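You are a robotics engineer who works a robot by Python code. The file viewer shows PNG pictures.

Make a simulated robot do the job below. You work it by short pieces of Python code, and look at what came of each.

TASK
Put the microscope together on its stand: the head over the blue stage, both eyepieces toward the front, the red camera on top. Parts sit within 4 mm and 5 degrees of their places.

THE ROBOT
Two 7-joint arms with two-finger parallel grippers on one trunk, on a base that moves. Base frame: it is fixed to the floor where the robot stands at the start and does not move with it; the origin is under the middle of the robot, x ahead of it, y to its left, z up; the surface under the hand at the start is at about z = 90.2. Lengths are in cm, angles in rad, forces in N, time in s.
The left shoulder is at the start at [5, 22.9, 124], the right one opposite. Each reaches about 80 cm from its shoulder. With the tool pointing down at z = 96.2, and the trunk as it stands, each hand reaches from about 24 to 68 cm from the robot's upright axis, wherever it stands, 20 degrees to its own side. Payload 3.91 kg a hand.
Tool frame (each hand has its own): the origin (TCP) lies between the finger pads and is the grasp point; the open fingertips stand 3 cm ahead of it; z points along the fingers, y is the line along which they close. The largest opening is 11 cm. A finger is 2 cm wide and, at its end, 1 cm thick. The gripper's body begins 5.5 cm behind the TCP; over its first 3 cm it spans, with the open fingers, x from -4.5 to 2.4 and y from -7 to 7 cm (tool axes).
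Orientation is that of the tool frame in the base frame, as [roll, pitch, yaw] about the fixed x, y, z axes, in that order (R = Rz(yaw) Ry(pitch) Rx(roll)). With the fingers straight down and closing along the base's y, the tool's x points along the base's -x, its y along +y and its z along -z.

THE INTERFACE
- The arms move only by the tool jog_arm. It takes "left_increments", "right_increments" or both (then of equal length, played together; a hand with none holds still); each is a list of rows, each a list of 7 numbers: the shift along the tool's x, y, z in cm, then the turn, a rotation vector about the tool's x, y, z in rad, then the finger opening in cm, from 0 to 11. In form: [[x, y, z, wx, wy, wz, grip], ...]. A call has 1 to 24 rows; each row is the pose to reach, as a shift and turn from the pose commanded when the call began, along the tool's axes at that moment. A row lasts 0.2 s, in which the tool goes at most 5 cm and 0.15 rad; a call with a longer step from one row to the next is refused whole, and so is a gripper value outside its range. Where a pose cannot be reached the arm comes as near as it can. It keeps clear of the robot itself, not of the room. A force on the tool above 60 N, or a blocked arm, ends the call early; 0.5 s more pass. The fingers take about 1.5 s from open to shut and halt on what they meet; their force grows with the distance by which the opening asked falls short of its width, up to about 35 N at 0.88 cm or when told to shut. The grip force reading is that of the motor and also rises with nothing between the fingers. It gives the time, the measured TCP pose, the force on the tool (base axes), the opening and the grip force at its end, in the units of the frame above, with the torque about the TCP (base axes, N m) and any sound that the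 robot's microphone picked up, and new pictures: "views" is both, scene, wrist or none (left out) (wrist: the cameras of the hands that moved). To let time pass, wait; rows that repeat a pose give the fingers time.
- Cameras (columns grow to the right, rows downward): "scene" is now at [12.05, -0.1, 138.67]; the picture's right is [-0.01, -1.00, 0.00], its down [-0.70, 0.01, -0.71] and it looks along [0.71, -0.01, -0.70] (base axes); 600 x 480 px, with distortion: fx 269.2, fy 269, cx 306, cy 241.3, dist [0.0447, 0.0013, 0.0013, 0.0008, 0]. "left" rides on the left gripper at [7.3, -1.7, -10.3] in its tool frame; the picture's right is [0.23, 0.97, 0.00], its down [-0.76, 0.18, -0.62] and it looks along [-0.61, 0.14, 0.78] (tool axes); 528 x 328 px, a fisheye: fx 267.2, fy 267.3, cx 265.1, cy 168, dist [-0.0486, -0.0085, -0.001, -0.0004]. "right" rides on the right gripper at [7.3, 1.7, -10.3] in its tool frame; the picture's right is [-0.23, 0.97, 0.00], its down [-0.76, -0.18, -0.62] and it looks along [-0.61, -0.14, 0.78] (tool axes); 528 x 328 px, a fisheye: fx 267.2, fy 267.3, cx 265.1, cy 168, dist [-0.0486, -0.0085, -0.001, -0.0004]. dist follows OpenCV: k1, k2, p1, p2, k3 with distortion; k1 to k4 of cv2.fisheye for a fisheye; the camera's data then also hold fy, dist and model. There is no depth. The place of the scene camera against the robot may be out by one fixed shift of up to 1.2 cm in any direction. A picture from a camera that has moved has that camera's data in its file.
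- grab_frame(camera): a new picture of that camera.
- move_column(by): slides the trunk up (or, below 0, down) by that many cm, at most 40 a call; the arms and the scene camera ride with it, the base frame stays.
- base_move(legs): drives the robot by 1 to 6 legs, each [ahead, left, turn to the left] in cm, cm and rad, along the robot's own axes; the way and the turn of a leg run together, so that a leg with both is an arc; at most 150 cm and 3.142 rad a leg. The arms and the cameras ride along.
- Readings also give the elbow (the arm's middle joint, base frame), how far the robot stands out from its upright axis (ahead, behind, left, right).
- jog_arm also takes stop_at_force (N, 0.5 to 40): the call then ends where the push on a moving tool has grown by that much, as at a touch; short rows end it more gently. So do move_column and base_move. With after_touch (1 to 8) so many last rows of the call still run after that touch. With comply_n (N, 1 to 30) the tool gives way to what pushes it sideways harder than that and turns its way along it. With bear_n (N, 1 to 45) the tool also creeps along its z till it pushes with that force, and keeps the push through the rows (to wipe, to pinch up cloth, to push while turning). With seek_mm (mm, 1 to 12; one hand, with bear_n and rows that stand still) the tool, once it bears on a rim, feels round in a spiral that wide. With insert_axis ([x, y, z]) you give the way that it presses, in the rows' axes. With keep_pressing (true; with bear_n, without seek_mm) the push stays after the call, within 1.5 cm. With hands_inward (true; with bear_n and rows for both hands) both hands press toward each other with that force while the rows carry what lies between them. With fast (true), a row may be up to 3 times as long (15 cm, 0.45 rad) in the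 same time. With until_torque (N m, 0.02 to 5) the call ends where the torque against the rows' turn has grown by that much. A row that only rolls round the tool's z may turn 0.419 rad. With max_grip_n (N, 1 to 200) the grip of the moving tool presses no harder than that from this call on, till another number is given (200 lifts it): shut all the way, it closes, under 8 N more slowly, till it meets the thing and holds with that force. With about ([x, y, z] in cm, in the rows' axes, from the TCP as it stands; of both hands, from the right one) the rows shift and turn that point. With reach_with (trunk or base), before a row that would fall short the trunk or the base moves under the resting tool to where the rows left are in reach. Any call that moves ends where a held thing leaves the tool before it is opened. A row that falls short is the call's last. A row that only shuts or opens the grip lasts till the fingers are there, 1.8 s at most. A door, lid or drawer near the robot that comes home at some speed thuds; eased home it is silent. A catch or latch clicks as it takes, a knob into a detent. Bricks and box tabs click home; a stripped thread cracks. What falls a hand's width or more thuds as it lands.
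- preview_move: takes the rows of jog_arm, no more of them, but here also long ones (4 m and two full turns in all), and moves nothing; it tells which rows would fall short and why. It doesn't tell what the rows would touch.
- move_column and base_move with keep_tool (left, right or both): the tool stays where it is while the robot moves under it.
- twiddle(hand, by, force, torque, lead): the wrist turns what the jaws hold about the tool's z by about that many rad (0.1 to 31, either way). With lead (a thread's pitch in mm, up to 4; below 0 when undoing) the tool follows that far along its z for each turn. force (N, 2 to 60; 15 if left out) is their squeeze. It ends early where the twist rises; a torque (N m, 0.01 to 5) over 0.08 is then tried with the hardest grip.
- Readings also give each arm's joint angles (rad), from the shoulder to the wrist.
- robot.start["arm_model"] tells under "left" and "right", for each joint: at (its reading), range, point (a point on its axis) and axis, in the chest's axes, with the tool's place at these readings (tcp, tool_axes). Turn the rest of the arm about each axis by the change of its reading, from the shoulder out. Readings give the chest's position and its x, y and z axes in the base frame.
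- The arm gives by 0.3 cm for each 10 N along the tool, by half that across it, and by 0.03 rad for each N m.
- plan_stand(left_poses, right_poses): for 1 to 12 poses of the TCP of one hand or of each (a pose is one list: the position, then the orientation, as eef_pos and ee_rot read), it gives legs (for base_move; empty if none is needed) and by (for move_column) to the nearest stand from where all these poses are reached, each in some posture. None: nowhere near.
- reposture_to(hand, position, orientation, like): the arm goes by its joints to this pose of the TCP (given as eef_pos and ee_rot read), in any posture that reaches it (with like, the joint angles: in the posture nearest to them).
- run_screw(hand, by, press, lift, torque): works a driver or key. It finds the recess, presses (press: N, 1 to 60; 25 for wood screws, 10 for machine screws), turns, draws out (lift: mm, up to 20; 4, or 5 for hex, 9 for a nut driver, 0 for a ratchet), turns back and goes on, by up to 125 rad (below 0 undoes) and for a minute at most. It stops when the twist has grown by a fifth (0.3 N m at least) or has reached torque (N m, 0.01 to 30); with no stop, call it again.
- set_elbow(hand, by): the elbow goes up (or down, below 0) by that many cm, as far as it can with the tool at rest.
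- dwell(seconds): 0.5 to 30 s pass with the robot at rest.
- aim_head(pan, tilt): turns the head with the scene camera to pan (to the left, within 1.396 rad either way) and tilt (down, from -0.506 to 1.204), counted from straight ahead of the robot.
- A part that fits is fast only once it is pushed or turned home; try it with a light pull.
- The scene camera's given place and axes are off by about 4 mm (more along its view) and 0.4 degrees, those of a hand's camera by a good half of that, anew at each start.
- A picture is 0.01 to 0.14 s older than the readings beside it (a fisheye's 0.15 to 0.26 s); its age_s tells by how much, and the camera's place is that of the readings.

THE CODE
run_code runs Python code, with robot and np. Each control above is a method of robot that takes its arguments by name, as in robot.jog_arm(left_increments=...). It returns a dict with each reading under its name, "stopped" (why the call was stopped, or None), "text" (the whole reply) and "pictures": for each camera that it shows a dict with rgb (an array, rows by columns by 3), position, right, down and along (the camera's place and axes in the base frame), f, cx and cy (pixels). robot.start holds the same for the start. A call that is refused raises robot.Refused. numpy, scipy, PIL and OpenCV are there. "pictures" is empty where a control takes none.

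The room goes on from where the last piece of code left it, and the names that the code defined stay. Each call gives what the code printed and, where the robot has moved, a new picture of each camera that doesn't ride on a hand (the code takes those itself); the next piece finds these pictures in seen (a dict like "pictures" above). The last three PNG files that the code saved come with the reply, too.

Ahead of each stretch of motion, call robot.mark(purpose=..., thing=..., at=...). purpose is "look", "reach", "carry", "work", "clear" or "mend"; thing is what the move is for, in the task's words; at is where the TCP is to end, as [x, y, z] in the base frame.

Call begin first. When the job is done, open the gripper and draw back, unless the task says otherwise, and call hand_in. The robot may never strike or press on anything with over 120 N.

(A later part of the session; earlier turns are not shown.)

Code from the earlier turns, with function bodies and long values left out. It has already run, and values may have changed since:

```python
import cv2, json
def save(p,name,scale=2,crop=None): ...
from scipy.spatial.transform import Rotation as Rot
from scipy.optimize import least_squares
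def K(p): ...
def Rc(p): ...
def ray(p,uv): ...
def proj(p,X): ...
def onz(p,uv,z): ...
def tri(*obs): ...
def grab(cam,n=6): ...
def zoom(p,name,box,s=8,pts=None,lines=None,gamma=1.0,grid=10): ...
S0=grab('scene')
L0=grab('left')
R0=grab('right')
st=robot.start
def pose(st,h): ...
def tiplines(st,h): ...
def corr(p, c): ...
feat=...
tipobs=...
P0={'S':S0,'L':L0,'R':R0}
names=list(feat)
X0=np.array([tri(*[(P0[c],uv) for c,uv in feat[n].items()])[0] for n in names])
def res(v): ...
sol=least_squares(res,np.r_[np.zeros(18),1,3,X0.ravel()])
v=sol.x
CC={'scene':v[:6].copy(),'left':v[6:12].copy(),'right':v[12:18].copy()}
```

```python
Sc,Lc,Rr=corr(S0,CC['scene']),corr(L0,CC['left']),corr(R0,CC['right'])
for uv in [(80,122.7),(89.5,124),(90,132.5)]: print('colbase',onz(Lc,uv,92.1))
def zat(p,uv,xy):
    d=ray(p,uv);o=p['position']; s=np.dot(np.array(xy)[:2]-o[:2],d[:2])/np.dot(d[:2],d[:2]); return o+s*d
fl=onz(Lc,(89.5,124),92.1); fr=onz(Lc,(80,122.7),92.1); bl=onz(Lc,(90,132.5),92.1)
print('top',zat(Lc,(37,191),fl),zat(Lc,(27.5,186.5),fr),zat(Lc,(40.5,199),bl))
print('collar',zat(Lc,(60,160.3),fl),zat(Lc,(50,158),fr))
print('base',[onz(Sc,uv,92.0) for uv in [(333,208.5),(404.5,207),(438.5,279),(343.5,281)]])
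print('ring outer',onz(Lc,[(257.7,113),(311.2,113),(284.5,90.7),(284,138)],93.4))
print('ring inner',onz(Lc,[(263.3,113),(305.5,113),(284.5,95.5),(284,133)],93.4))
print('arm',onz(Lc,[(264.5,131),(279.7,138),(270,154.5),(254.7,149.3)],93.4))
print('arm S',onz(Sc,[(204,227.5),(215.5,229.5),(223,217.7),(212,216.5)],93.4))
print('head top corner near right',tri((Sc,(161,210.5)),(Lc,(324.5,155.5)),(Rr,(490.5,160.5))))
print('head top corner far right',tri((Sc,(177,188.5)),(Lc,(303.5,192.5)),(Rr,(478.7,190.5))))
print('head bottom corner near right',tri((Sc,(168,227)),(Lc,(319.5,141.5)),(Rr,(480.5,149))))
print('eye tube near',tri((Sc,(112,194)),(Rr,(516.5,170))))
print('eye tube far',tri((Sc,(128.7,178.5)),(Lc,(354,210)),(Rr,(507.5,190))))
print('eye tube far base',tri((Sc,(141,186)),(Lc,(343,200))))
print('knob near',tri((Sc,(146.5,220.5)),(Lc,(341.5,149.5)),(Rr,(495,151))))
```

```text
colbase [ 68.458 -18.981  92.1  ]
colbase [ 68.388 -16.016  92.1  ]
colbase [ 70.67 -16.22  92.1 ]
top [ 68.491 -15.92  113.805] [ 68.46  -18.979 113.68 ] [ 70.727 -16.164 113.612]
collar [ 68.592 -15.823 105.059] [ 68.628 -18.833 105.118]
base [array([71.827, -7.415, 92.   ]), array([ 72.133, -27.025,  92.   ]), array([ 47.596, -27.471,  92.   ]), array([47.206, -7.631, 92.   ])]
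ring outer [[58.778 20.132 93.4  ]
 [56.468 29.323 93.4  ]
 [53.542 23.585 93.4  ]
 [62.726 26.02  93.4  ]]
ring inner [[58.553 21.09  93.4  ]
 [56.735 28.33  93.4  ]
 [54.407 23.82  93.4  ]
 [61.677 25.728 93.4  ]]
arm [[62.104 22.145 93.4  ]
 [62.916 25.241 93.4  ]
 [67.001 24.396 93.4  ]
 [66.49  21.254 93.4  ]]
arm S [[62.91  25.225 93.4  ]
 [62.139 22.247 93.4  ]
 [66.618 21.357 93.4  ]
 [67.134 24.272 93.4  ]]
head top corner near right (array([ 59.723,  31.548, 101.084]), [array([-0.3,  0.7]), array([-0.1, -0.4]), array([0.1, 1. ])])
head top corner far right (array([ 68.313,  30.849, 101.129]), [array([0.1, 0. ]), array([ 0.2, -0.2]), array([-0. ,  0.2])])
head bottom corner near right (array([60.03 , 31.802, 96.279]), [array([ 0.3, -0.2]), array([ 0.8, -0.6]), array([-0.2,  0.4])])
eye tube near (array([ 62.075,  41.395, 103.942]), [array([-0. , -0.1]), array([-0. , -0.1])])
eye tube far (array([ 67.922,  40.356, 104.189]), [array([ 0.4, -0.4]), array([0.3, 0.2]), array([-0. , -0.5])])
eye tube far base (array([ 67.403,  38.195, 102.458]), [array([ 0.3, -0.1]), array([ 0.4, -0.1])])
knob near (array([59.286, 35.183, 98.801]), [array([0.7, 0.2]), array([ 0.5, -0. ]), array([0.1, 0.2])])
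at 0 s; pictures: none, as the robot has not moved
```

```python
print('table edge',onz(Sc,[(47,318),(300,331),(595,352)],90.2))
print('yellow near corners',onz(Rr,[(253,9),(317,3),(259,53),(321,45)],0), onz(Rr,[(253,9),(317,3)],10))
print('yellow far', tri((Sc,(352,382)),(Rr,(259,53))))
print('box', tri((Sc,(134,345)),(Rr,(463,50))), onz(Sc,[(195,408),(262,423)],0),onz(Rr,[(333,14)],0))
print('stool legs',onz(Sc,[(428,418),(356,404)],0),onz(Rr,[(195,46),(252,35)],0))
def Rt(yaw=0,tilt=0):
    # fingers down; tilt>0: fingers point forward; yaw about base z (deg)
    return Rot.from_euler('z',yaw,degrees=True).as_matrix()@Rot.from_euler('y',-tilt,degrees=True).as_matrix()@np.diag([-1.,1,-1])
def P6(t,Rm): return [float(x) for x in list(t)+list(Rot.from_matrix(Rm).as_euler('xyz'))]
poses=[P6([64.3,23.4,94],Rt(-14,20)),P6([65.2,-17.6,119],Rt(1,20)),P6([65.2,-17.6,108.5],Rt(1,20)),
P6([64.4,33.1,104.7],Rt(-8,0)),P6([61,-17.6,123],Rt(91,0)),P6([61,-17.6,116.7],Rt(91,0)),
P6([54.2,34.4,96],Rt(0,0)),P6([49,-14.7,119],Rt(0,45)),P6([49,-20.7,119],Rt(0,45)),P6([64,9,96.5],Rt(0,0)),P6([61,-17.6,125],Rt(0,0))]
print(robot.plan_stand(left_poses=poses)['text'])
poses2=poses[:3]+[P6([64.4,33.1,104.7],Rt(-98,0)),P6([61,-17.6,123],Rt(1,0)),P6([61,-17.6,116.7],Rt(1,0))]+poses[6:]
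print(robot.plan_stand(left_poses=poses2)['text'])
poses3=poses[:3]+[P6([64.4,33.1,104.7],Rt(-188,0)),P6([61,-17.6,123],Rt(-89,0)),P6([61,-17.6,116.7],Rt(-89,0))]+poses[6:]
print(robot.plan_stand(left_poses=poses3)['text'])
save(S0,'a.png',2)
```

```text
table edge [[ 41.016  49.622  90.2  ]
 [ 37.117   1.477  90.2  ]
 [ 33.625 -48.815  90.2  ]]
yellow near corners [[ 33.369 -17.872   0.   ]
 [ 36.007  13.107   0.   ]
 [ 56.936 -20.488   0.   ]
 [ 58.652  11.125   0.   ]] [[ 32.786 -17.31   10.   ]
 [ 35.225  11.34   10.   ]]
yellow far (array([ 55.541, -20.16 ,   5.537]), [array([-0.2, -0.2]), array([-0.2, -0.1])])
box (array([44.244, 43.666, 71.027]), [array([-0.4, -0.9]), array([-0.5, -0.6])]) [[47.861 49.711  0.   ]
 [41.723 19.535  0.   ]] [[42.82  20.055  0.   ]]
stool legs [[ 43.308 -51.663   0.   ]
 [ 48.306 -21.655   0.   ]] [[ 44.26  -50.953   0.   ]
 [ 46.692 -21.59    0.   ]]
legs: [[15.0, -7.5, 0.0], [0.0, 0.0, -0.524]]
by: 0.0
legs: [[15.0, -7.5, 0.0], [0.0, 0.0, -0.524]]
by: 0.0
legs: [[15.0, -7.5, 0.0], [0.0, 0.0, -0.524]]
by: 0.0
at 0 s; pictures: scene, a.png
```

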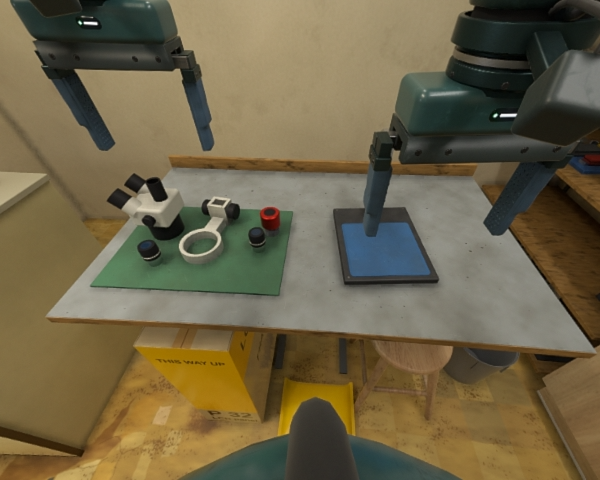

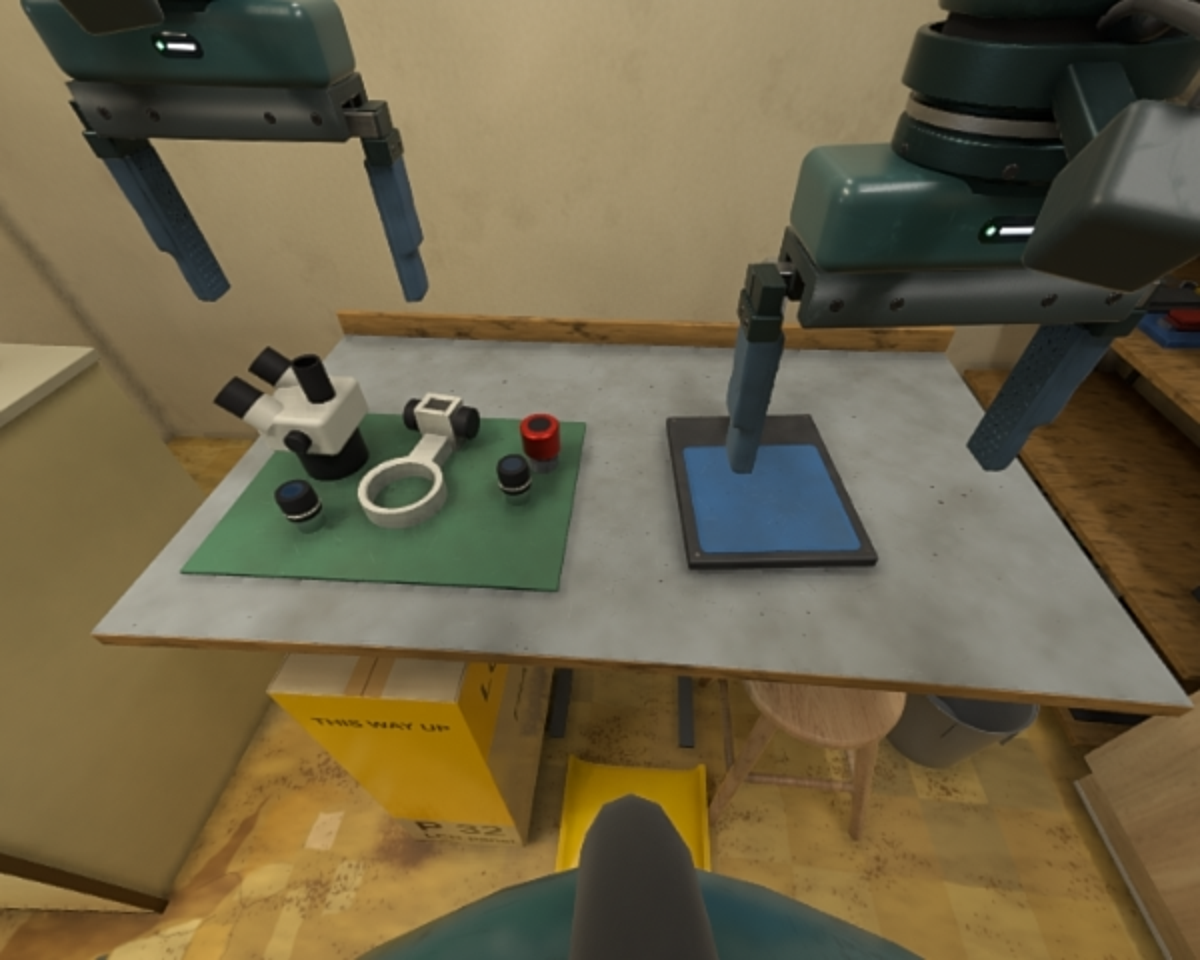

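```python
from scipy.spatial.transform import Slerp
ST=dict(robot.start)
def upd(r):
    global ST
    for k,v in r.items():
        if k!='pictures': ST[k]=v
    return r
def show(h='left'):
    print('t',ST['time'],'stopped:',ST['stopped'],'| pos',ST[h+'_eef_pos'],'rot',ST[h+'_ee_rot'],'F',ST[h+'_contact_force'],'T',ST[h+'_ft_torque'],'gap',ST[h+'_finger_gap'],'grip',ST[h+'_grasp_force'])
    print('  q',ST[h+'_joint angles'],'elbow',ST[h+'_elbow'])
    for l in ST['text'].split('\n'):
        if not any(l.startswith(k) for k in('left_','right_','time','trunk','robot x','stands','chest','head pan')): print('  >',l)
def mkrows(h,wps,grip,g0=None,v=4.0,w=0.125,rad=4.0,start=None,gspan=(0,.7)):
    t0,R0_=start if start is not None else pose(ST,h)
    P=[t0]+[np.array(p,float) for p,_ in wps]; Rs=[R0_]
    for _,r in wps: Rs.append(Rs[-1] if r is None else r)
    seg=[max(np.linalg.norm(P[i+1]-P[i])/v,Rot.from_matrix(Rs[i].T@Rs[i+1]).magnitude()/w,1e-3) for i in range(len(wps))]
    s=np.r_[0,np.cumsum(seg)]; sl=Slerp(s,Rot.from_matrix(np.array(Rs))); P=np.array(P)
    lin=lambda u:np.array([np.interp(u,s,P[:,k]) for k in range(3)])
    def at(u):
        for i in range(1,len(s)-1):
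            b=min(rad/v,seg[i-1]/2,seg[i]/2)
            if abs(u-s[i])<b:
                a=(u-s[i]+b)/(2*b); return (1-a)**2*lin(s[i]-b)+2*a*(1-a)*P[i]+a*a*lin(s[i]+b)
        return lin(u)
    n=int(np.ceil(s[-1]+1.4)); sp=np.ones(n); 
    if n>=2: sp[0]=.5; sp[-1]=.35
    if n>=4: sp[-2]=.75
    us=np.minimum(np.cumsum(sp)/sp.sum()*s[-1],s[-1])
    if g0 is None: g0=grip
    rows=[]
    for u in us:
        a=np.clip((u/s[-1]-gspan[0])/(gspan[1]-gspan[0]),0,1)
        rows.append([float(x) for x in list(R0_.T@(at(u)-t0))+list(Rot.from_matrix(R0_.T@sl(u).as_matrix()).as_rotvec())+[np.clip(g0+(grip-g0)*a,0,11)]])
    return rows
def prev(h,rows):
    rr=rows if len(rows)<=24 else [rows[int(round(i))] for i in np.linspace(0,len(rows)-1,24)]
    print(len(rows),'rows:',robot.preview_move(**{h+'_increments':rr})['text'])
def run(h,rows,**kw):
    r=upd(robot.jog_arm(**{h+'_increments':rows},**kw)); show(h); return r
def cam(c,n=6):
    raw=grab(c,n); p=corr(raw,CC[c]); p['raw']=raw; p['cam']=c; p['st']=dict(ST); return p
rows=mkrows('right',[([26,-30,118],Rt(0,-10))],11)
prev('right',rows)
```

```text
7 rows: every row is in reach
at 0 s; pictures: scene
```

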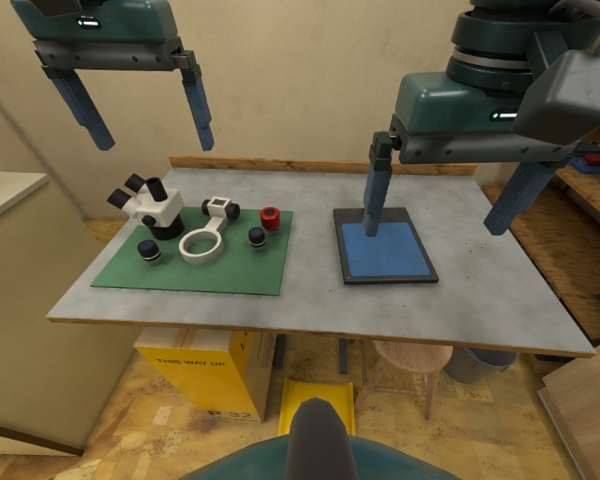

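```python
robot.mark(purpose='clear',thing='stand',at=[26,-30,118])
run('right',rows)
S1=cam('scene');R1=cam('right')
save(R1,'a.png',2.5)
zoom(S1,'b.png',(340,110,420,230),9,gamma=.8)
print(ST['stands out'],ST['robot x, y, heading'],ST['chest position'])
```

```text
t 1.9 stopped: None | pos [25.83, -29.98, 117.94] rot [-3.14, -0.17, -3.139] F [-0.5, 0.2, 0.4] T [-0.01, -0.02, 0.0] gap 11.01 grip 0.0
  q [1.742, 1.368, -1.234, 2.314, -1.03, 1.997, -2.066] elbow [12.77, -52.73, 126.1]
  > right joints allow a turn about the tool's z of: [5.061, -0.873]
[49.9, 29.5, 47.4, 59.3] [-0.36, 0.04, -0.001] [0.09, -0.01, 123.94]
at 2 s; pictures: scene, a.png, b.png
```

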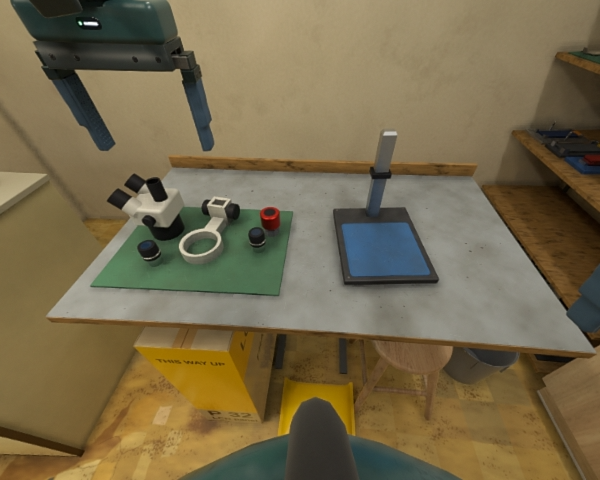

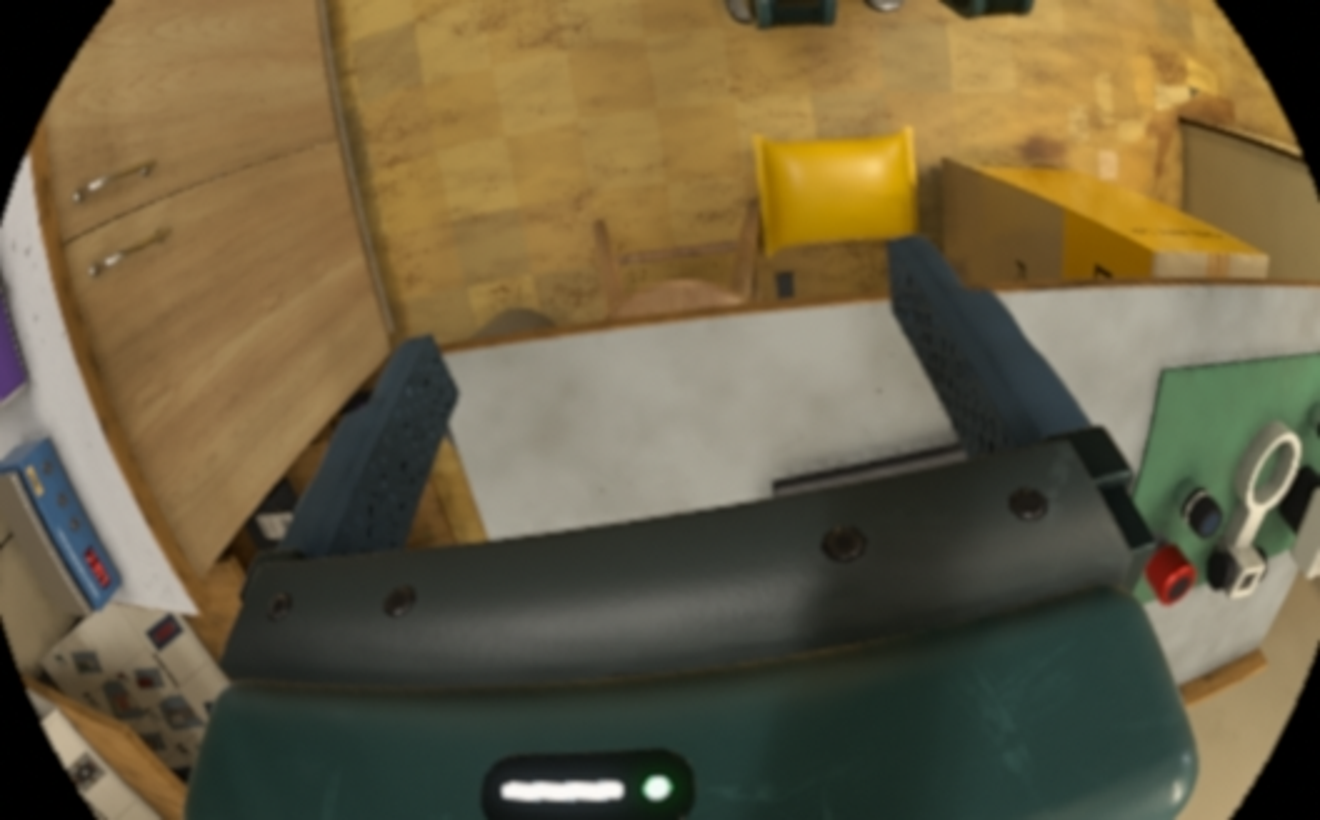

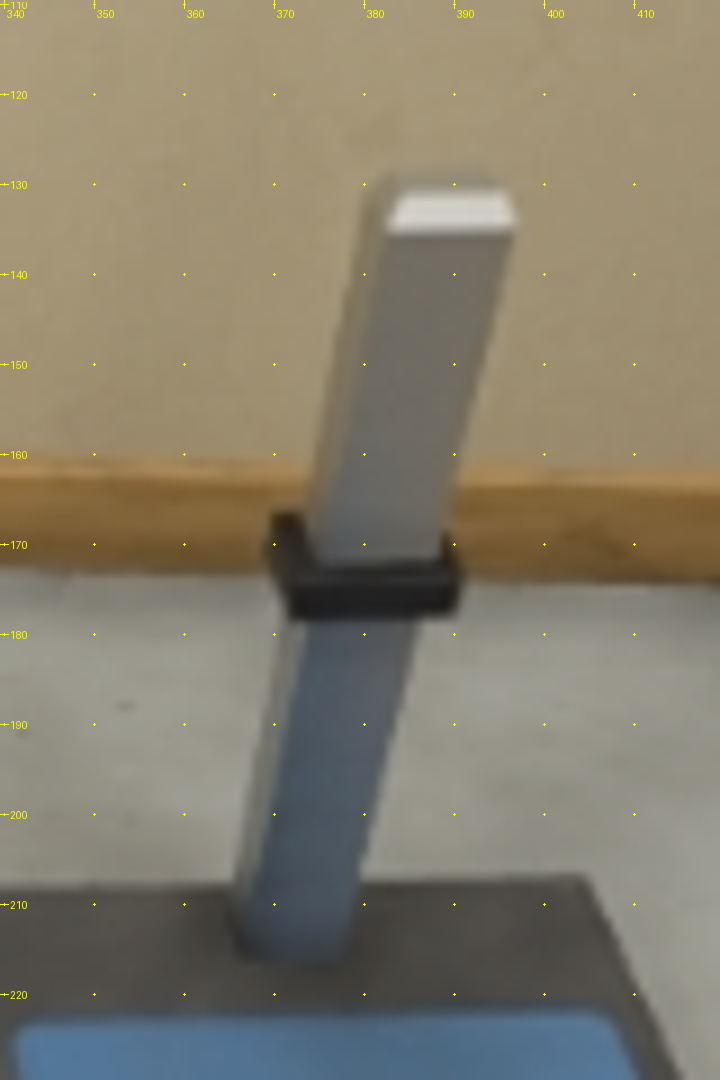

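```python
for z in (0,10,25,50): print(z,onz(R1,[(303,10),(333,10),(385,6),(412,5),(353,3),(294,8)],z))
print('sack',tri((R1,(302,54)),(Rr,(253,9))),tri((R1,(364,51)),(Rr,(317,3))))
print('cab',onz(R1,[(130,0),(160,134)],0))
print('col top FL',tri((S1,(382.4,135.3)),(Lc,(37,191.3))),'FR',tri((S1,(397,135)),(Lc,(27.8,186.3))))
print('collar FL',tri((S1,(375.3,172.3)),(Lc,(60,160.3))),'FR',tri((S1,(388.3,172)),(Lc,(50,158))))
zoom(R1,'a.png',(260,0,440,70),7,gamma=.7)
print(robot.plan_stand(left_poses=[P6([85,10,105],Rt(0,0))])['text'])
```

```text
0 [[ 10.803 -12.991   0.   ]
 [ 12.644   1.376   0.   ]
 [ 11.906  29.481   0.   ]
 [ 10.947  46.391   0.   ]
 [  9.768  12.283   0.   ]
 [  9.097 -16.955   0.   ]]
10 [[ 11.535 -14.157  10.   ]
 [ 13.234  -0.899  10.   ]
 [ 12.553  25.034  10.   ]
 [ 11.668  40.638  10.   ]
 [ 10.58    9.165  10.   ]
 [  9.961 -17.815  10.   ]]
25 [[ 12.633 -15.906  25.   ]
 [ 14.119  -4.313  25.   ]
 [ 13.523  18.364  25.   ]
 [ 12.749  32.009  25.   ]
 [ 11.798   4.488  25.   ]
 [ 11.256 -19.104  25.   ]]
50 [[ 14.463 -18.821  50.   ]
 [ 15.593 -10.002  50.   ]
 [ 15.14    7.248  50.   ]
 [ 14.552  17.627  50.   ]
 [ 13.828  -3.308  50.   ]
 [ 13.416 -21.254  50.   ]]
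sack (array([ 33.188, -17.915,  -2.347]), [array([-0. ,  0.6]), array([ 0. , -0.6])]) (array([35.621, 13.272, -0.344]), [array([-0.1,  0.8]), array([ 0. , -0.8])])
cab [[ -23.196  -96.669    0.   ]
 [  56.875 -102.144    0.   ]]
col top FL (array([ 68.582, -15.97 , 113.705]), [array([ 0.2, -0.4]), array([ 0.2, -0.4])]) FR (array([ 68.432, -18.905, 113.661]), [array([-0.1,  0.1]), array([-0.1,  0.1])])
collar FL (array([ 68.891, -16.141, 104.788]), [array([-0.1,  0.1]), array([-0.1,  0.1])]) FR (array([ 68.906, -19.154, 104.836]), [array([ 0., -0.]), array([ 0., -0.])])
legs: [[15.0, 0.0, 0.0], [0.0, 0.0, -1.047]]
by: 0.0
at 2 s; pictures: scene, a.png
```

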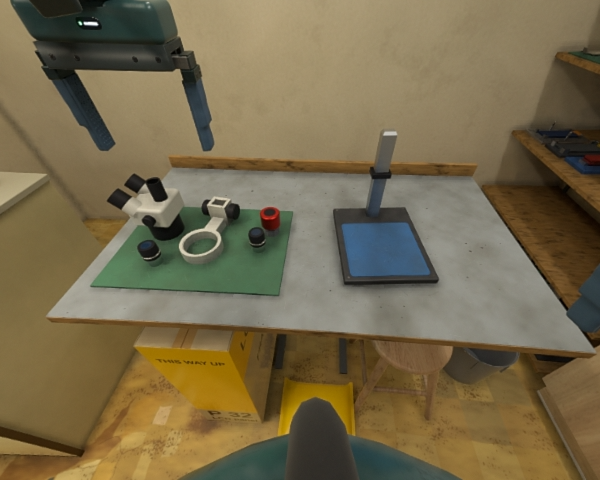

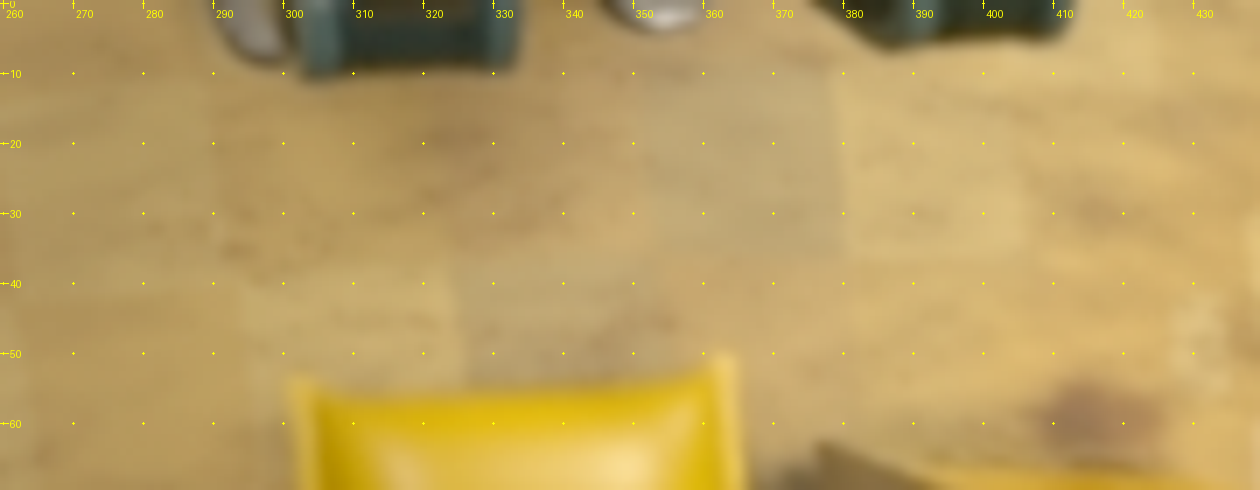

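```python
AM=robot.start['arm_model']
def fk(h,q):
    m=AM[h]; Rm=np.eye(3); t=np.zeros(3); pts=[]
    for i in range(7):
        p=np.array(m['point'][i]); pts.append(Rm@p+t)
        Ri=cv2.Rodrigues(np.array(m['axis'][i])*(q[i]-m['at'][i]))[0]
        t=t+Rm@(p-Ri@p); Rm=Rm@Ri
    return Rm@np.array(m['tcp'])+t, Rm@np.array(m['tool_axes']).T, np.array(pts)
print(fk('right',ST['right_joint angles'])[0]+ST['chest position'])
def ik(h,t,Rm,base,q0=None):
    B=Rot.from_euler('z',base[2],degrees=True).as_matrix(); c=np.array([base[0],base[1],base[3] if len(base)>3 else 123.9])
    tt=B.T@(np.array(t)-c); RR=B.T@Rm; rg=np.array(AM[h]['range']); mid=rg.mean(1); hf=(rg[:,1]-rg[:,0])/2
    def f(q):
        a,b,_=fk(h,q); return np.r_[a-tt,30*cv2.Rodrigues(RR.T@b)[0].ravel(),.25*((q-mid)/hf)**4]
    s=least_squares(f,q0 if q0 is not None else AM[h]['at'],bounds=(rg[:,0],rg[:,1]),max_nfev=40)
    return s.x,np.linalg.norm(s.fun[:6]),np.min(hf-abs(s.x-mid)),B@fk(h,s.x)[2][3]+c
PS=[('br pick',[64.3,23.4,94],Rt(-14,20)),('br up',[65.2,-17.6,120],Rt(1,20)),('hd pick A',[64.4,33.1,104.7],Rt(-8,0)),('hd up A',[61,-17.6,124],Rt(91,0)),('hd pick B',[64.4,33.1,104.7],Rt(-98,0)),('hd up B',[61,-17.6,124],Rt(1,0)),
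('eyeL',[54.2,34.4,96],Rt(0,0)),('ins1',[49,-14.7,119],Rt(0,45)),('ins2',[48,-20.7,120],Rt(0,45)),('ins2b',[48,-20.7,120],Rt(0,20)),('cam',[61,-17.6,127],Rt(-30,0))]
for base in [(13,-14,0),(8,-3,-35),(8,-10,-20),(5,-15,-20),(0,0,-45),(10,-6,-25)]:
    print(base)
    for n,t,Rm in PS:
        q,e,m,el=ik('left',t,Rm,base); print('  ',n,np.round(q,2),round(e,2),round(m,2),np.round(el))
```

```text
[ 26.029 -30.041 117.925]
(13, -14, 0)
   br pick [ 1.38  1.16 -1.7   1.63 -1.77  0.93 -2.85] 0.0 0.15 [ 32.  37. 121.]
   br up [ 2.03  0.08 -1.75  1.32 -1.43  1.44 -1.91] 0.0 0.49 [ 46.  10. 137.]
   hd pick A [ 1.63  1.11 -1.67  1.34 -1.57  1.52 -3.  ] 2.56 0.0 [ 34.  36. 125.]
   hd up A [ 2.15  0.01 -1.84  1.11 -0.95  1.62 -0.52] 0.0 0.39 [ 44.   7. 140.]
   hd pick B [ 1.99  0.92 -2.57  1.99 -2.33  0.92 -3.  ] 27.1 0.0 [ 37.  33. 130.]
   hd up B [ 2.13  0.01 -1.81  1.11 -0.97  1.63 -2.08] 0.0 0.37 [ 45.   7. 140.]
   eyeL [ 1.26  1.39 -1.49  1.61 -1.64  1.35 -2.91] 0.0 0.09 [ 25.  39. 122.]
   ins1 [ 2.3   0.18 -1.77  2.22 -1.74  1.44 -1.08] 0.0 0.29 [ 41.  12. 144.]
   ins2 [ 2.32 -0.02 -1.71  2.04 -1.67  1.46 -1.07] 0.0 0.39 [ 41.   6. 145.]
   ins2b [ 2.23  0.07 -1.67  1.83 -1.29  1.42 -1.41] 0.0 0.47 [ 43.   9. 143.]
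   cam [ 2.14 -0.01 -1.74  1.03 -1.    1.73 -2.64] 0.0 0.28 [ 44.   7. 140.]
(8, -3, -35)
   br pick [ 1.08  1.85 -1.61  1.98 -1.9   0.75 -2.48] 0.0 0.52 [ 38.  41. 127.]
   br up [ 2.08  0.58 -1.89  1.5  -1.5   1.55 -1.66] 0.0 0.45 [ 54.  12. 137.]
   hd pick A [ 1.08  1.93 -1.27  1.66 -1.42  1.4  -2.92] 0.0 0.08 [ 36.  42. 129.]
   hd up A [ 2.18  0.52 -1.94  1.31 -1.06  1.66 -0.22] 0.0 0.34 [ 52.  11. 139.]
   hd pick B [-0.56  2.57 -0.99  1.66 -2.85 -0.74 -2.41] 0.01 0.0 [ 47.  20. 145.]
   hd up B [ 2.18  0.52 -1.94  1.32 -1.06  1.67 -1.79] 0.0 0.34 [ 52.  11. 139.]
   eyeL [ 0.99  2.13 -1.61  1.97 -1.47  0.96 -2.73] 0.0 0.27 [ 31.  42. 132.]
   ins1 [ 2.37  0.41 -2.01  2.22 -1.63  1.6  -0.88] 0.0 0.29 [ 49.  10. 144.]
   ins2 [ 2.35  0.23 -1.99  2.01 -1.57  1.58 -0.92] 0.0 0.42 [ 47.   4. 145.]
   ins2b [ 2.24  0.4  -1.87  1.85 -1.31  1.53 -1.19] 0.0 0.47 [ 50.   8. 142.]
   cam [ 2.21  0.49 -1.93  1.24 -1.03  1.73 -2.36] 0.0 0.28 [ 52.  10. 140.]
(8, -10, -20)
   br pick [ 0.76  1.55 -1.14  1.75 -1.79  0.88 -2.76] 0.0 0.25 [ 33.  38. 123.]
   br up [ 2.04  0.41 -1.83  1.41 -1.48  1.49 -1.82] 0.0 0.51 [ 49.  11. 137.]
   hd pick A [ 1.76  1.52 -1.78  1.43 -1.58  1.55 -3.  ] 1.25 0.0 [ 34.  38. 124.]
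   hd up A [ 2.15  0.33 -1.92  1.21 -1.01  1.64 -0.4 ] 0.0 0.36 [ 47.   9. 140.]
   hd pick B [ 2.    1.26 -2.57  2.05 -2.29  1.18 -3.  ] 28.36 0.0 [ 40.  34. 127.]
   hd up B [ 2.14  0.33 -1.9   1.21 -1.03  1.65 -1.97] 0.0 0.36 [ 47.   9. 140.]
   eyeL [ 0.89  1.8  -1.33  1.73 -1.48  1.13 -2.87] 0.0 0.14 [ 27.  40. 128.]
   ins1 [ 2.32  0.39 -1.92  2.25 -1.72  1.54 -1.01] 0.0 0.27 [ 45.  12. 143.]
   ins2 [ 2.33  0.19 -1.89  2.06 -1.65  1.52 -1.02] 0.0 0.46 [ 43.   6. 145.]
   ins2b [ 2.22  0.31 -1.8   1.87 -1.32  1.48 -1.32] 0.0 0.53 [ 46.   9. 142.]
   cam [ 2.17  0.31 -1.87  1.13 -1.02  1.73 -2.54] 0.0 0.28 [ 47.   8. 140.]
(5, -15, -20)
   br pick [ 1.2   1.53 -1.57  1.53 -1.63  0.85 -3.  ] 0.08 0.0 [ 31.  33. 123.]
   br up [ 2.02  0.53 -1.82  1.42 -1.51  1.5  -1.93] 0.0 0.51 [ 46.   9. 136.]
   hd pick A [ 2.13  1.47 -2.21  1.32 -1.57  1.48 -3.  ] 5.04 0.0 [ 32.  32. 125.]
   hd up A [ 2.15  0.44 -1.94  1.21 -1.05  1.67 -0.51] 0.0 0.34 [ 44.   7. 139.]
   hd pick B [ 1.16  1.09 -2.57  0.03 -2.86 -1.46 -2.56] 18.76 0.0 [ 39.  26. 116.]
   hd up B [ 2.14  0.44 -1.92  1.21 -1.06  1.68 -2.08] 0.0 0.33 [ 45.   7. 139.]
   eyeL [ 1.56  1.73 -1.85  1.51 -1.57  1.28 -3.  ] 0.93 0.0 [ 25.  35. 123.]
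   ins1 [ 2.28  0.63 -1.93  2.32 -1.83  1.56 -1.15] 0.0 0.19 [ 42.  13. 140.]
   ins2 [ 2.3   0.4  -1.91  2.17 -1.74  1.53 -1.09] 0.0 0.35 [ 42.   7. 143.]
   ins2b [ 2.21  0.49 -1.82  1.94 -1.37  1.5  -1.41] 0.0 0.51 [ 43.   9. 140.]
   cam [ 2.16  0.42 -1.88  1.13 -1.06  1.75 -2.64] 0.0 0.25 [ 44.   7. 140.]
(0, 0, -45)
   br pick [ 0.81  1.89 -1.45  1.76 -1.66  0.63 -2.59] 0.01 0.41 [ 37.  38. 129.]
   br up [ 2.03  0.73 -1.88  1.28 -1.59  1.58 -1.84] 0.0 0.42 [ 49.  10. 134.]
   hd pick A [ 1.23  1.91 -1.39  1.41 -1.44  1.45 -3.  ] 0.01 0.0 [ 35.  39. 127.]
   hd up A [ 2.14  0.63 -1.99  1.06 -1.15  1.74 -0.4 ] 0.0 0.27 [ 47.   9. 137.]
   hd pick B [-0.71  2.45 -1.14  1.41 -2.63 -0.92 -2.47] 0.0 0.12 [ 46.  17. 141.]
   hd up B [ 2.13  0.63 -1.98  1.06 -1.15  1.74 -1.97] 0.0 0.27 [ 48.   9. 137.]
   eyeL [ 1.16  2.14 -1.71  1.77 -1.43  1.05 -2.78] 0.0 0.22 [ 29.  42. 130.]
   ins1 [ 2.29  0.71 -2.08  2.14 -1.81  1.68 -1.06] 0.0 0.33 [ 47.  12. 139.]
   ins2 [ 2.27  0.5  -2.07  1.94 -1.74  1.64 -1.07] 0.0 0.37 [ 45.   6. 141.]
   ins2b [ 2.19  0.62 -1.94  1.75 -1.42  1.6  -1.33] 0.0 0.41 [ 47.   9. 139.]
   cam [ 2.17  0.59 -1.97  0.98 -1.14  1.8  -2.54] 0.0 0.2 [ 47.   8. 138.]
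(10, -6, -25)
   br pick [ 1.25  1.68 -1.68  1.93 -1.9   0.85 -2.56] 0.0 0.44 [ 36.  41. 124.]
   br up [ 2.07  0.42 -1.85  1.47 -1.46  1.51 -1.7 ] 0.0 0.5 [ 52.  12. 137.]
   hd pick A [ 0.91  1.73 -1.01  1.61 -1.48  1.47 -2.93] 0.01 0.07 [ 36.  41. 127.]
   hd up A [ 2.17  0.36 -1.91  1.28 -1.01  1.63 -0.28] 0.0 0.37 [ 51.  10. 140.]
   hd pick B [ 2.12  1.33 -2.57  2.23 -2.14  1.4  -3.  ] 26.55 0.0 [ 44.  36. 127.]
   hd up B [ 2.16  0.36 -1.9   1.28 -1.02  1.64 -1.85] 0.0 0.37 [ 51.  11. 140.]
   eyeL [ 0.9   1.96 -1.43  1.93 -1.5   1.03 -2.74] 0.0 0.26 [ 30.  43. 130.]
   ins1 [ 2.36  0.3  -1.93  2.22 -1.63  1.55 -0.91] 0.0 0.3 [ 47.  10. 145.]
   ins2 [ 2.35  0.12 -1.9   2.01 -1.58  1.55 -0.94] 0.0 0.46 [ 45.   5. 145.]
   ins2b [ 2.24  0.27 -1.81  1.84 -1.29  1.49 -1.22] 0.0 0.52 [ 49.   8. 142.]
   cam [ 2.19  0.34 -1.88  1.21 -1.    1.71 -2.41] 0.0 0.3 [ 50.  10. 141.]
at 2 s; pictures: none, as the robot has not moved
```

```python
for n,t,Rm in PS:
    q,e,m,el=ik('left',t,Rm,(11,0,-30)); print('  ',n,np.round(q,2),round(e,2),round(m,2),np.round(el))
robot.mark(purpose='reach',thing='head holder of the stand',at=[59.2,-6.7,125.5])
r=upd(robot.base_move(legs=[[11.1,2.5,-0.524]])); print(r['text'])
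robot.mark(purpose='look',thing='microscope parts and stand',at=list(ST['left_eef_pos']))
r=upd(robot.aim_head(pan=0.55,tilt=0.75)); show()
S2=cam('scene');L2=cam('left')
save(L2,'a.png',2.5); save(S2,'b.png',2)
```

```text
br pick [ 0.68  1.73 -1.2   2.08 -2.03  0.81 -2.26] 0.0 0.43 [ 41.  45. 127.]
   br up [ 2.07  0.36 -1.87  1.39 -1.44  1.53 -1.63] 0.0 0.48 [ 54.  12. 138.]
   hd pick A [ 0.99  1.84 -1.13  1.81 -1.46  1.41 -2.76] 0.0 0.24 [ 38.  46. 128.]
   hd up A [ 2.15  0.31 -1.91  1.21 -1.01  1.64 -0.21] 0.0 0.37 [ 53.  11. 140.]
   hd pick B [ 2.23  1.39 -2.57  2.34 -2.    1.52 -3.  ] 23.44 0.0 [ 47.  40. 127.]
   hd up B [ 2.15  0.31 -1.91  1.21 -1.01  1.64 -1.78] 0.0 0.36 [ 53.  11. 140.]
   eyeL [ 0.75  2.06 -1.39  2.11 -1.53  0.9  -2.54] 0.0 0.4 [ 34.  46. 134.]
   ins1 [ 2.36  0.18 -1.95  2.08 -1.57  1.56 -0.87] 0.0 0.43 [ 48.  10. 145.]
   ins2 [ 2.33  0.02 -1.92  1.85 -1.54  1.57 -0.94] 0.0 0.42 [ 46.   5. 145.]
   ins2b [ 2.23  0.17 -1.83  1.71 -1.27  1.51 -1.19] 0.0 0.5 [ 50.   8. 142.]
   cam [ 2.18  0.28 -1.89  1.13 -0.99  1.71 -2.35] 0.0 0.3 [ 52.  11. 141.]
time: 3.8
left_eef_pos: [59.41, -7.18, 125.52]
left_ee_rot: [-3.141, 0.0, 2.619]
left_contact_force: [0.2, -0.8, -0.4]
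left_ft_torque: [0.0, -0.03, 0.04]
left_finger_gap: 11.02
left_grasp_force: 0.2
left_joint angles: [2.155, 0.674, -1.728, 1.602, -1.108, 1.768, -2.203]
left_elbow: [54.34, 21.52, 137.85]
right_eef_pos: [18.66, -39.38, 118.06]
right_ee_rot: [-3.139, -0.172, 2.62]
right_contact_force: [0.0, 0.9, -0.3]
right_ft_torque: [0.01, 0.0, 0.03]
right_finger_gap: 11.01
right_grasp_force: 0.0
right_joint angles: [1.742, 1.367, -1.234, 2.314, -1.03, 1.997, -2.063]
right_elbow: [-4.11, -52.55, 125.95]
trunk travel left (down, up): [-46.0, 4.3]
robot x, y, heading: [11.6, -0.61, -0.528]
stands out: [49.8, 29.5, 47.4, 59.3]
chest position: [11.16, -0.24, 124.04]
chest axes: [[0.8662, -0.4997, 0.0008], [0.4997, 0.8662, -0.0001], [-0.0006, 0.0005, 1.0]]
head pan, tilt: [-0.012, 0.775]
t 5.2 stopped: None | pos [59.35, -7.23, 125.42] rot [-3.141, 0.0, 2.619] F [0.2, 0.7, 0.2] T [0.0, 0.02, -0.02] gap 11.02 grip 0.1
  q [2.155, 0.675, -1.728, 1.602, -1.108, 1.768, -2.203] elbow [54.45, 21.64, 137.87]
at 5 s; pictures: scene, a.png, b.png
```

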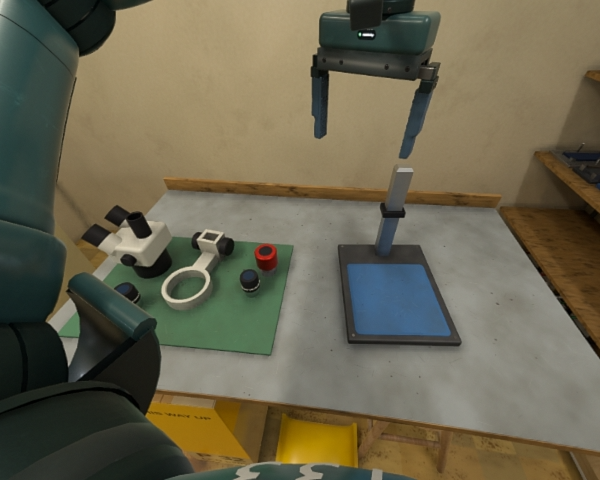

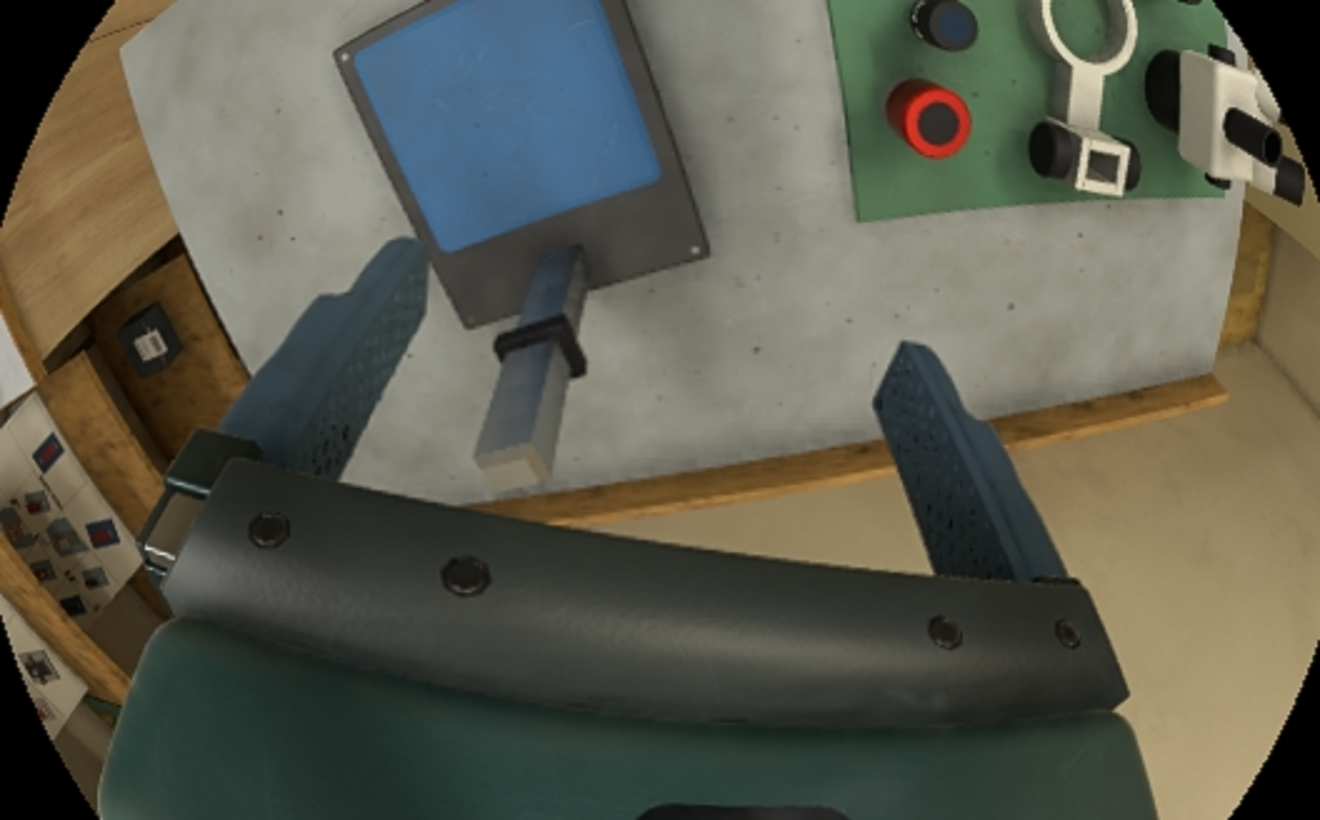

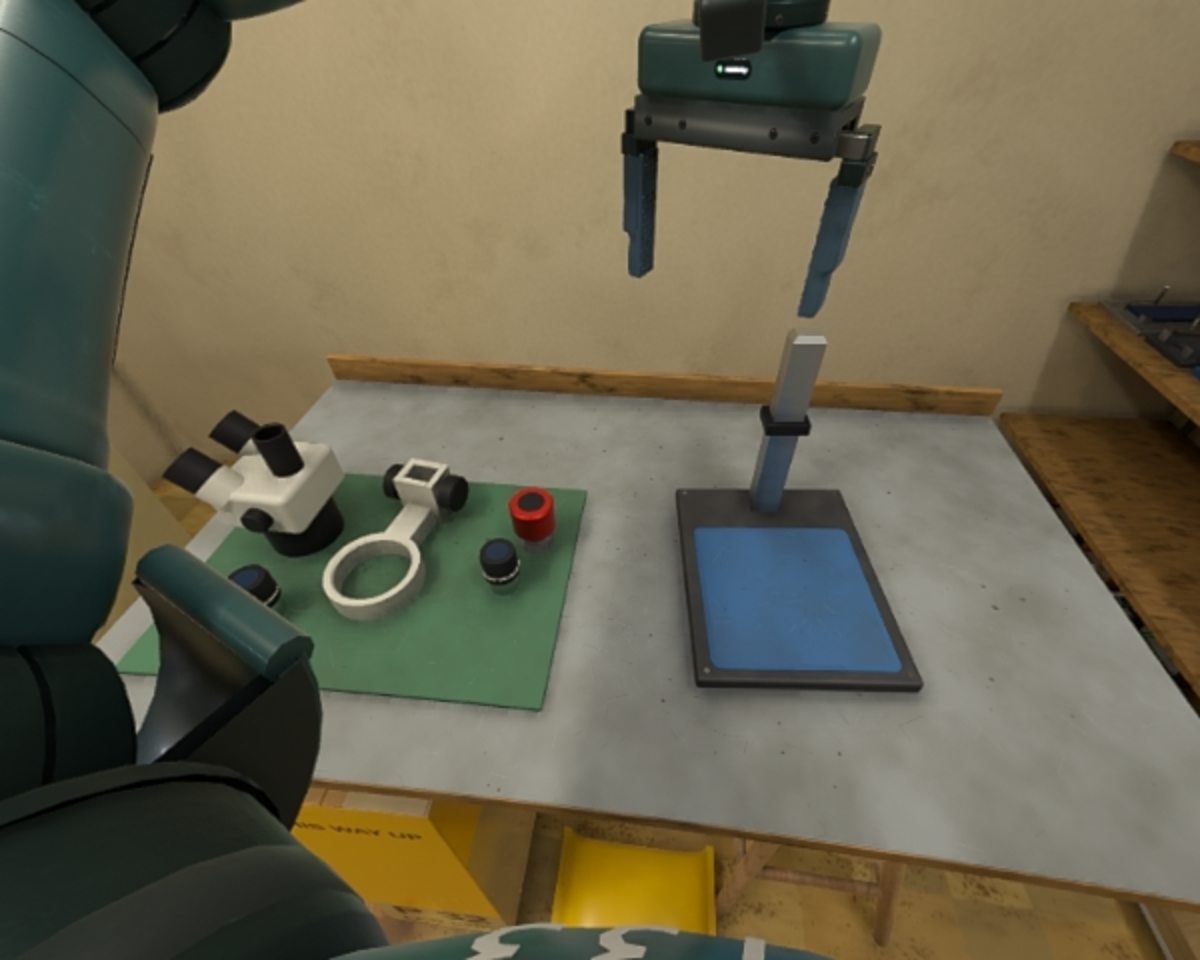

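```python
XF=dict(zip(names,v[20:].reshape(-1,3)))
zoom(L2,'a.png',(175,85,295,205),9,gamma=.8)
zoom(L2,'b.png',(330,0,528,100),7,gamma=.8)
zoom(S2,'c.png',(75,195,300,320),6,gamma=.8)
for n in names: print(n,proj(L2,XF[n]),proj(S2,XF[n]))
```

```text
sleeveFR [434.626  55.431] [214.364 242.637]
sleeveFL [452.044  59.473] [196.544 239.409]
sleeveBL [448.437  78.92 ] [205.955 228.723]
sleeveBR [431.126  74.85 ] [223.099 231.925]
cam [375.605  49.496] [265.012 250.42 ]
eyeR [381.963   9.829] [248.035 275.018]
eyeL [476.222  -6.22 ] [122.396 289.353]
photo [509.164  59.574] [134.179 215.909]
ring [436.845   6.538] [186.154 283.232]
matNR [318.011 -55.262] [270.883 353.943]
matNL [483.958 -27.141] [ 56.397 335.225]
matFR [342.33   90.257] [293.471 244.818]
dot [234.503 -20.893] [353.151 334.428]
bNL [232.343 -19.224] [355.302 333.533]
bNR [140.122  22.524] [451.652 335.59 ]
bFR [176.686 102.734] [422.471 263.543]
bFL [265.611  72.225] [346.123 262.875]
at 5 s; pictures: a.png, b.png, c.png
```

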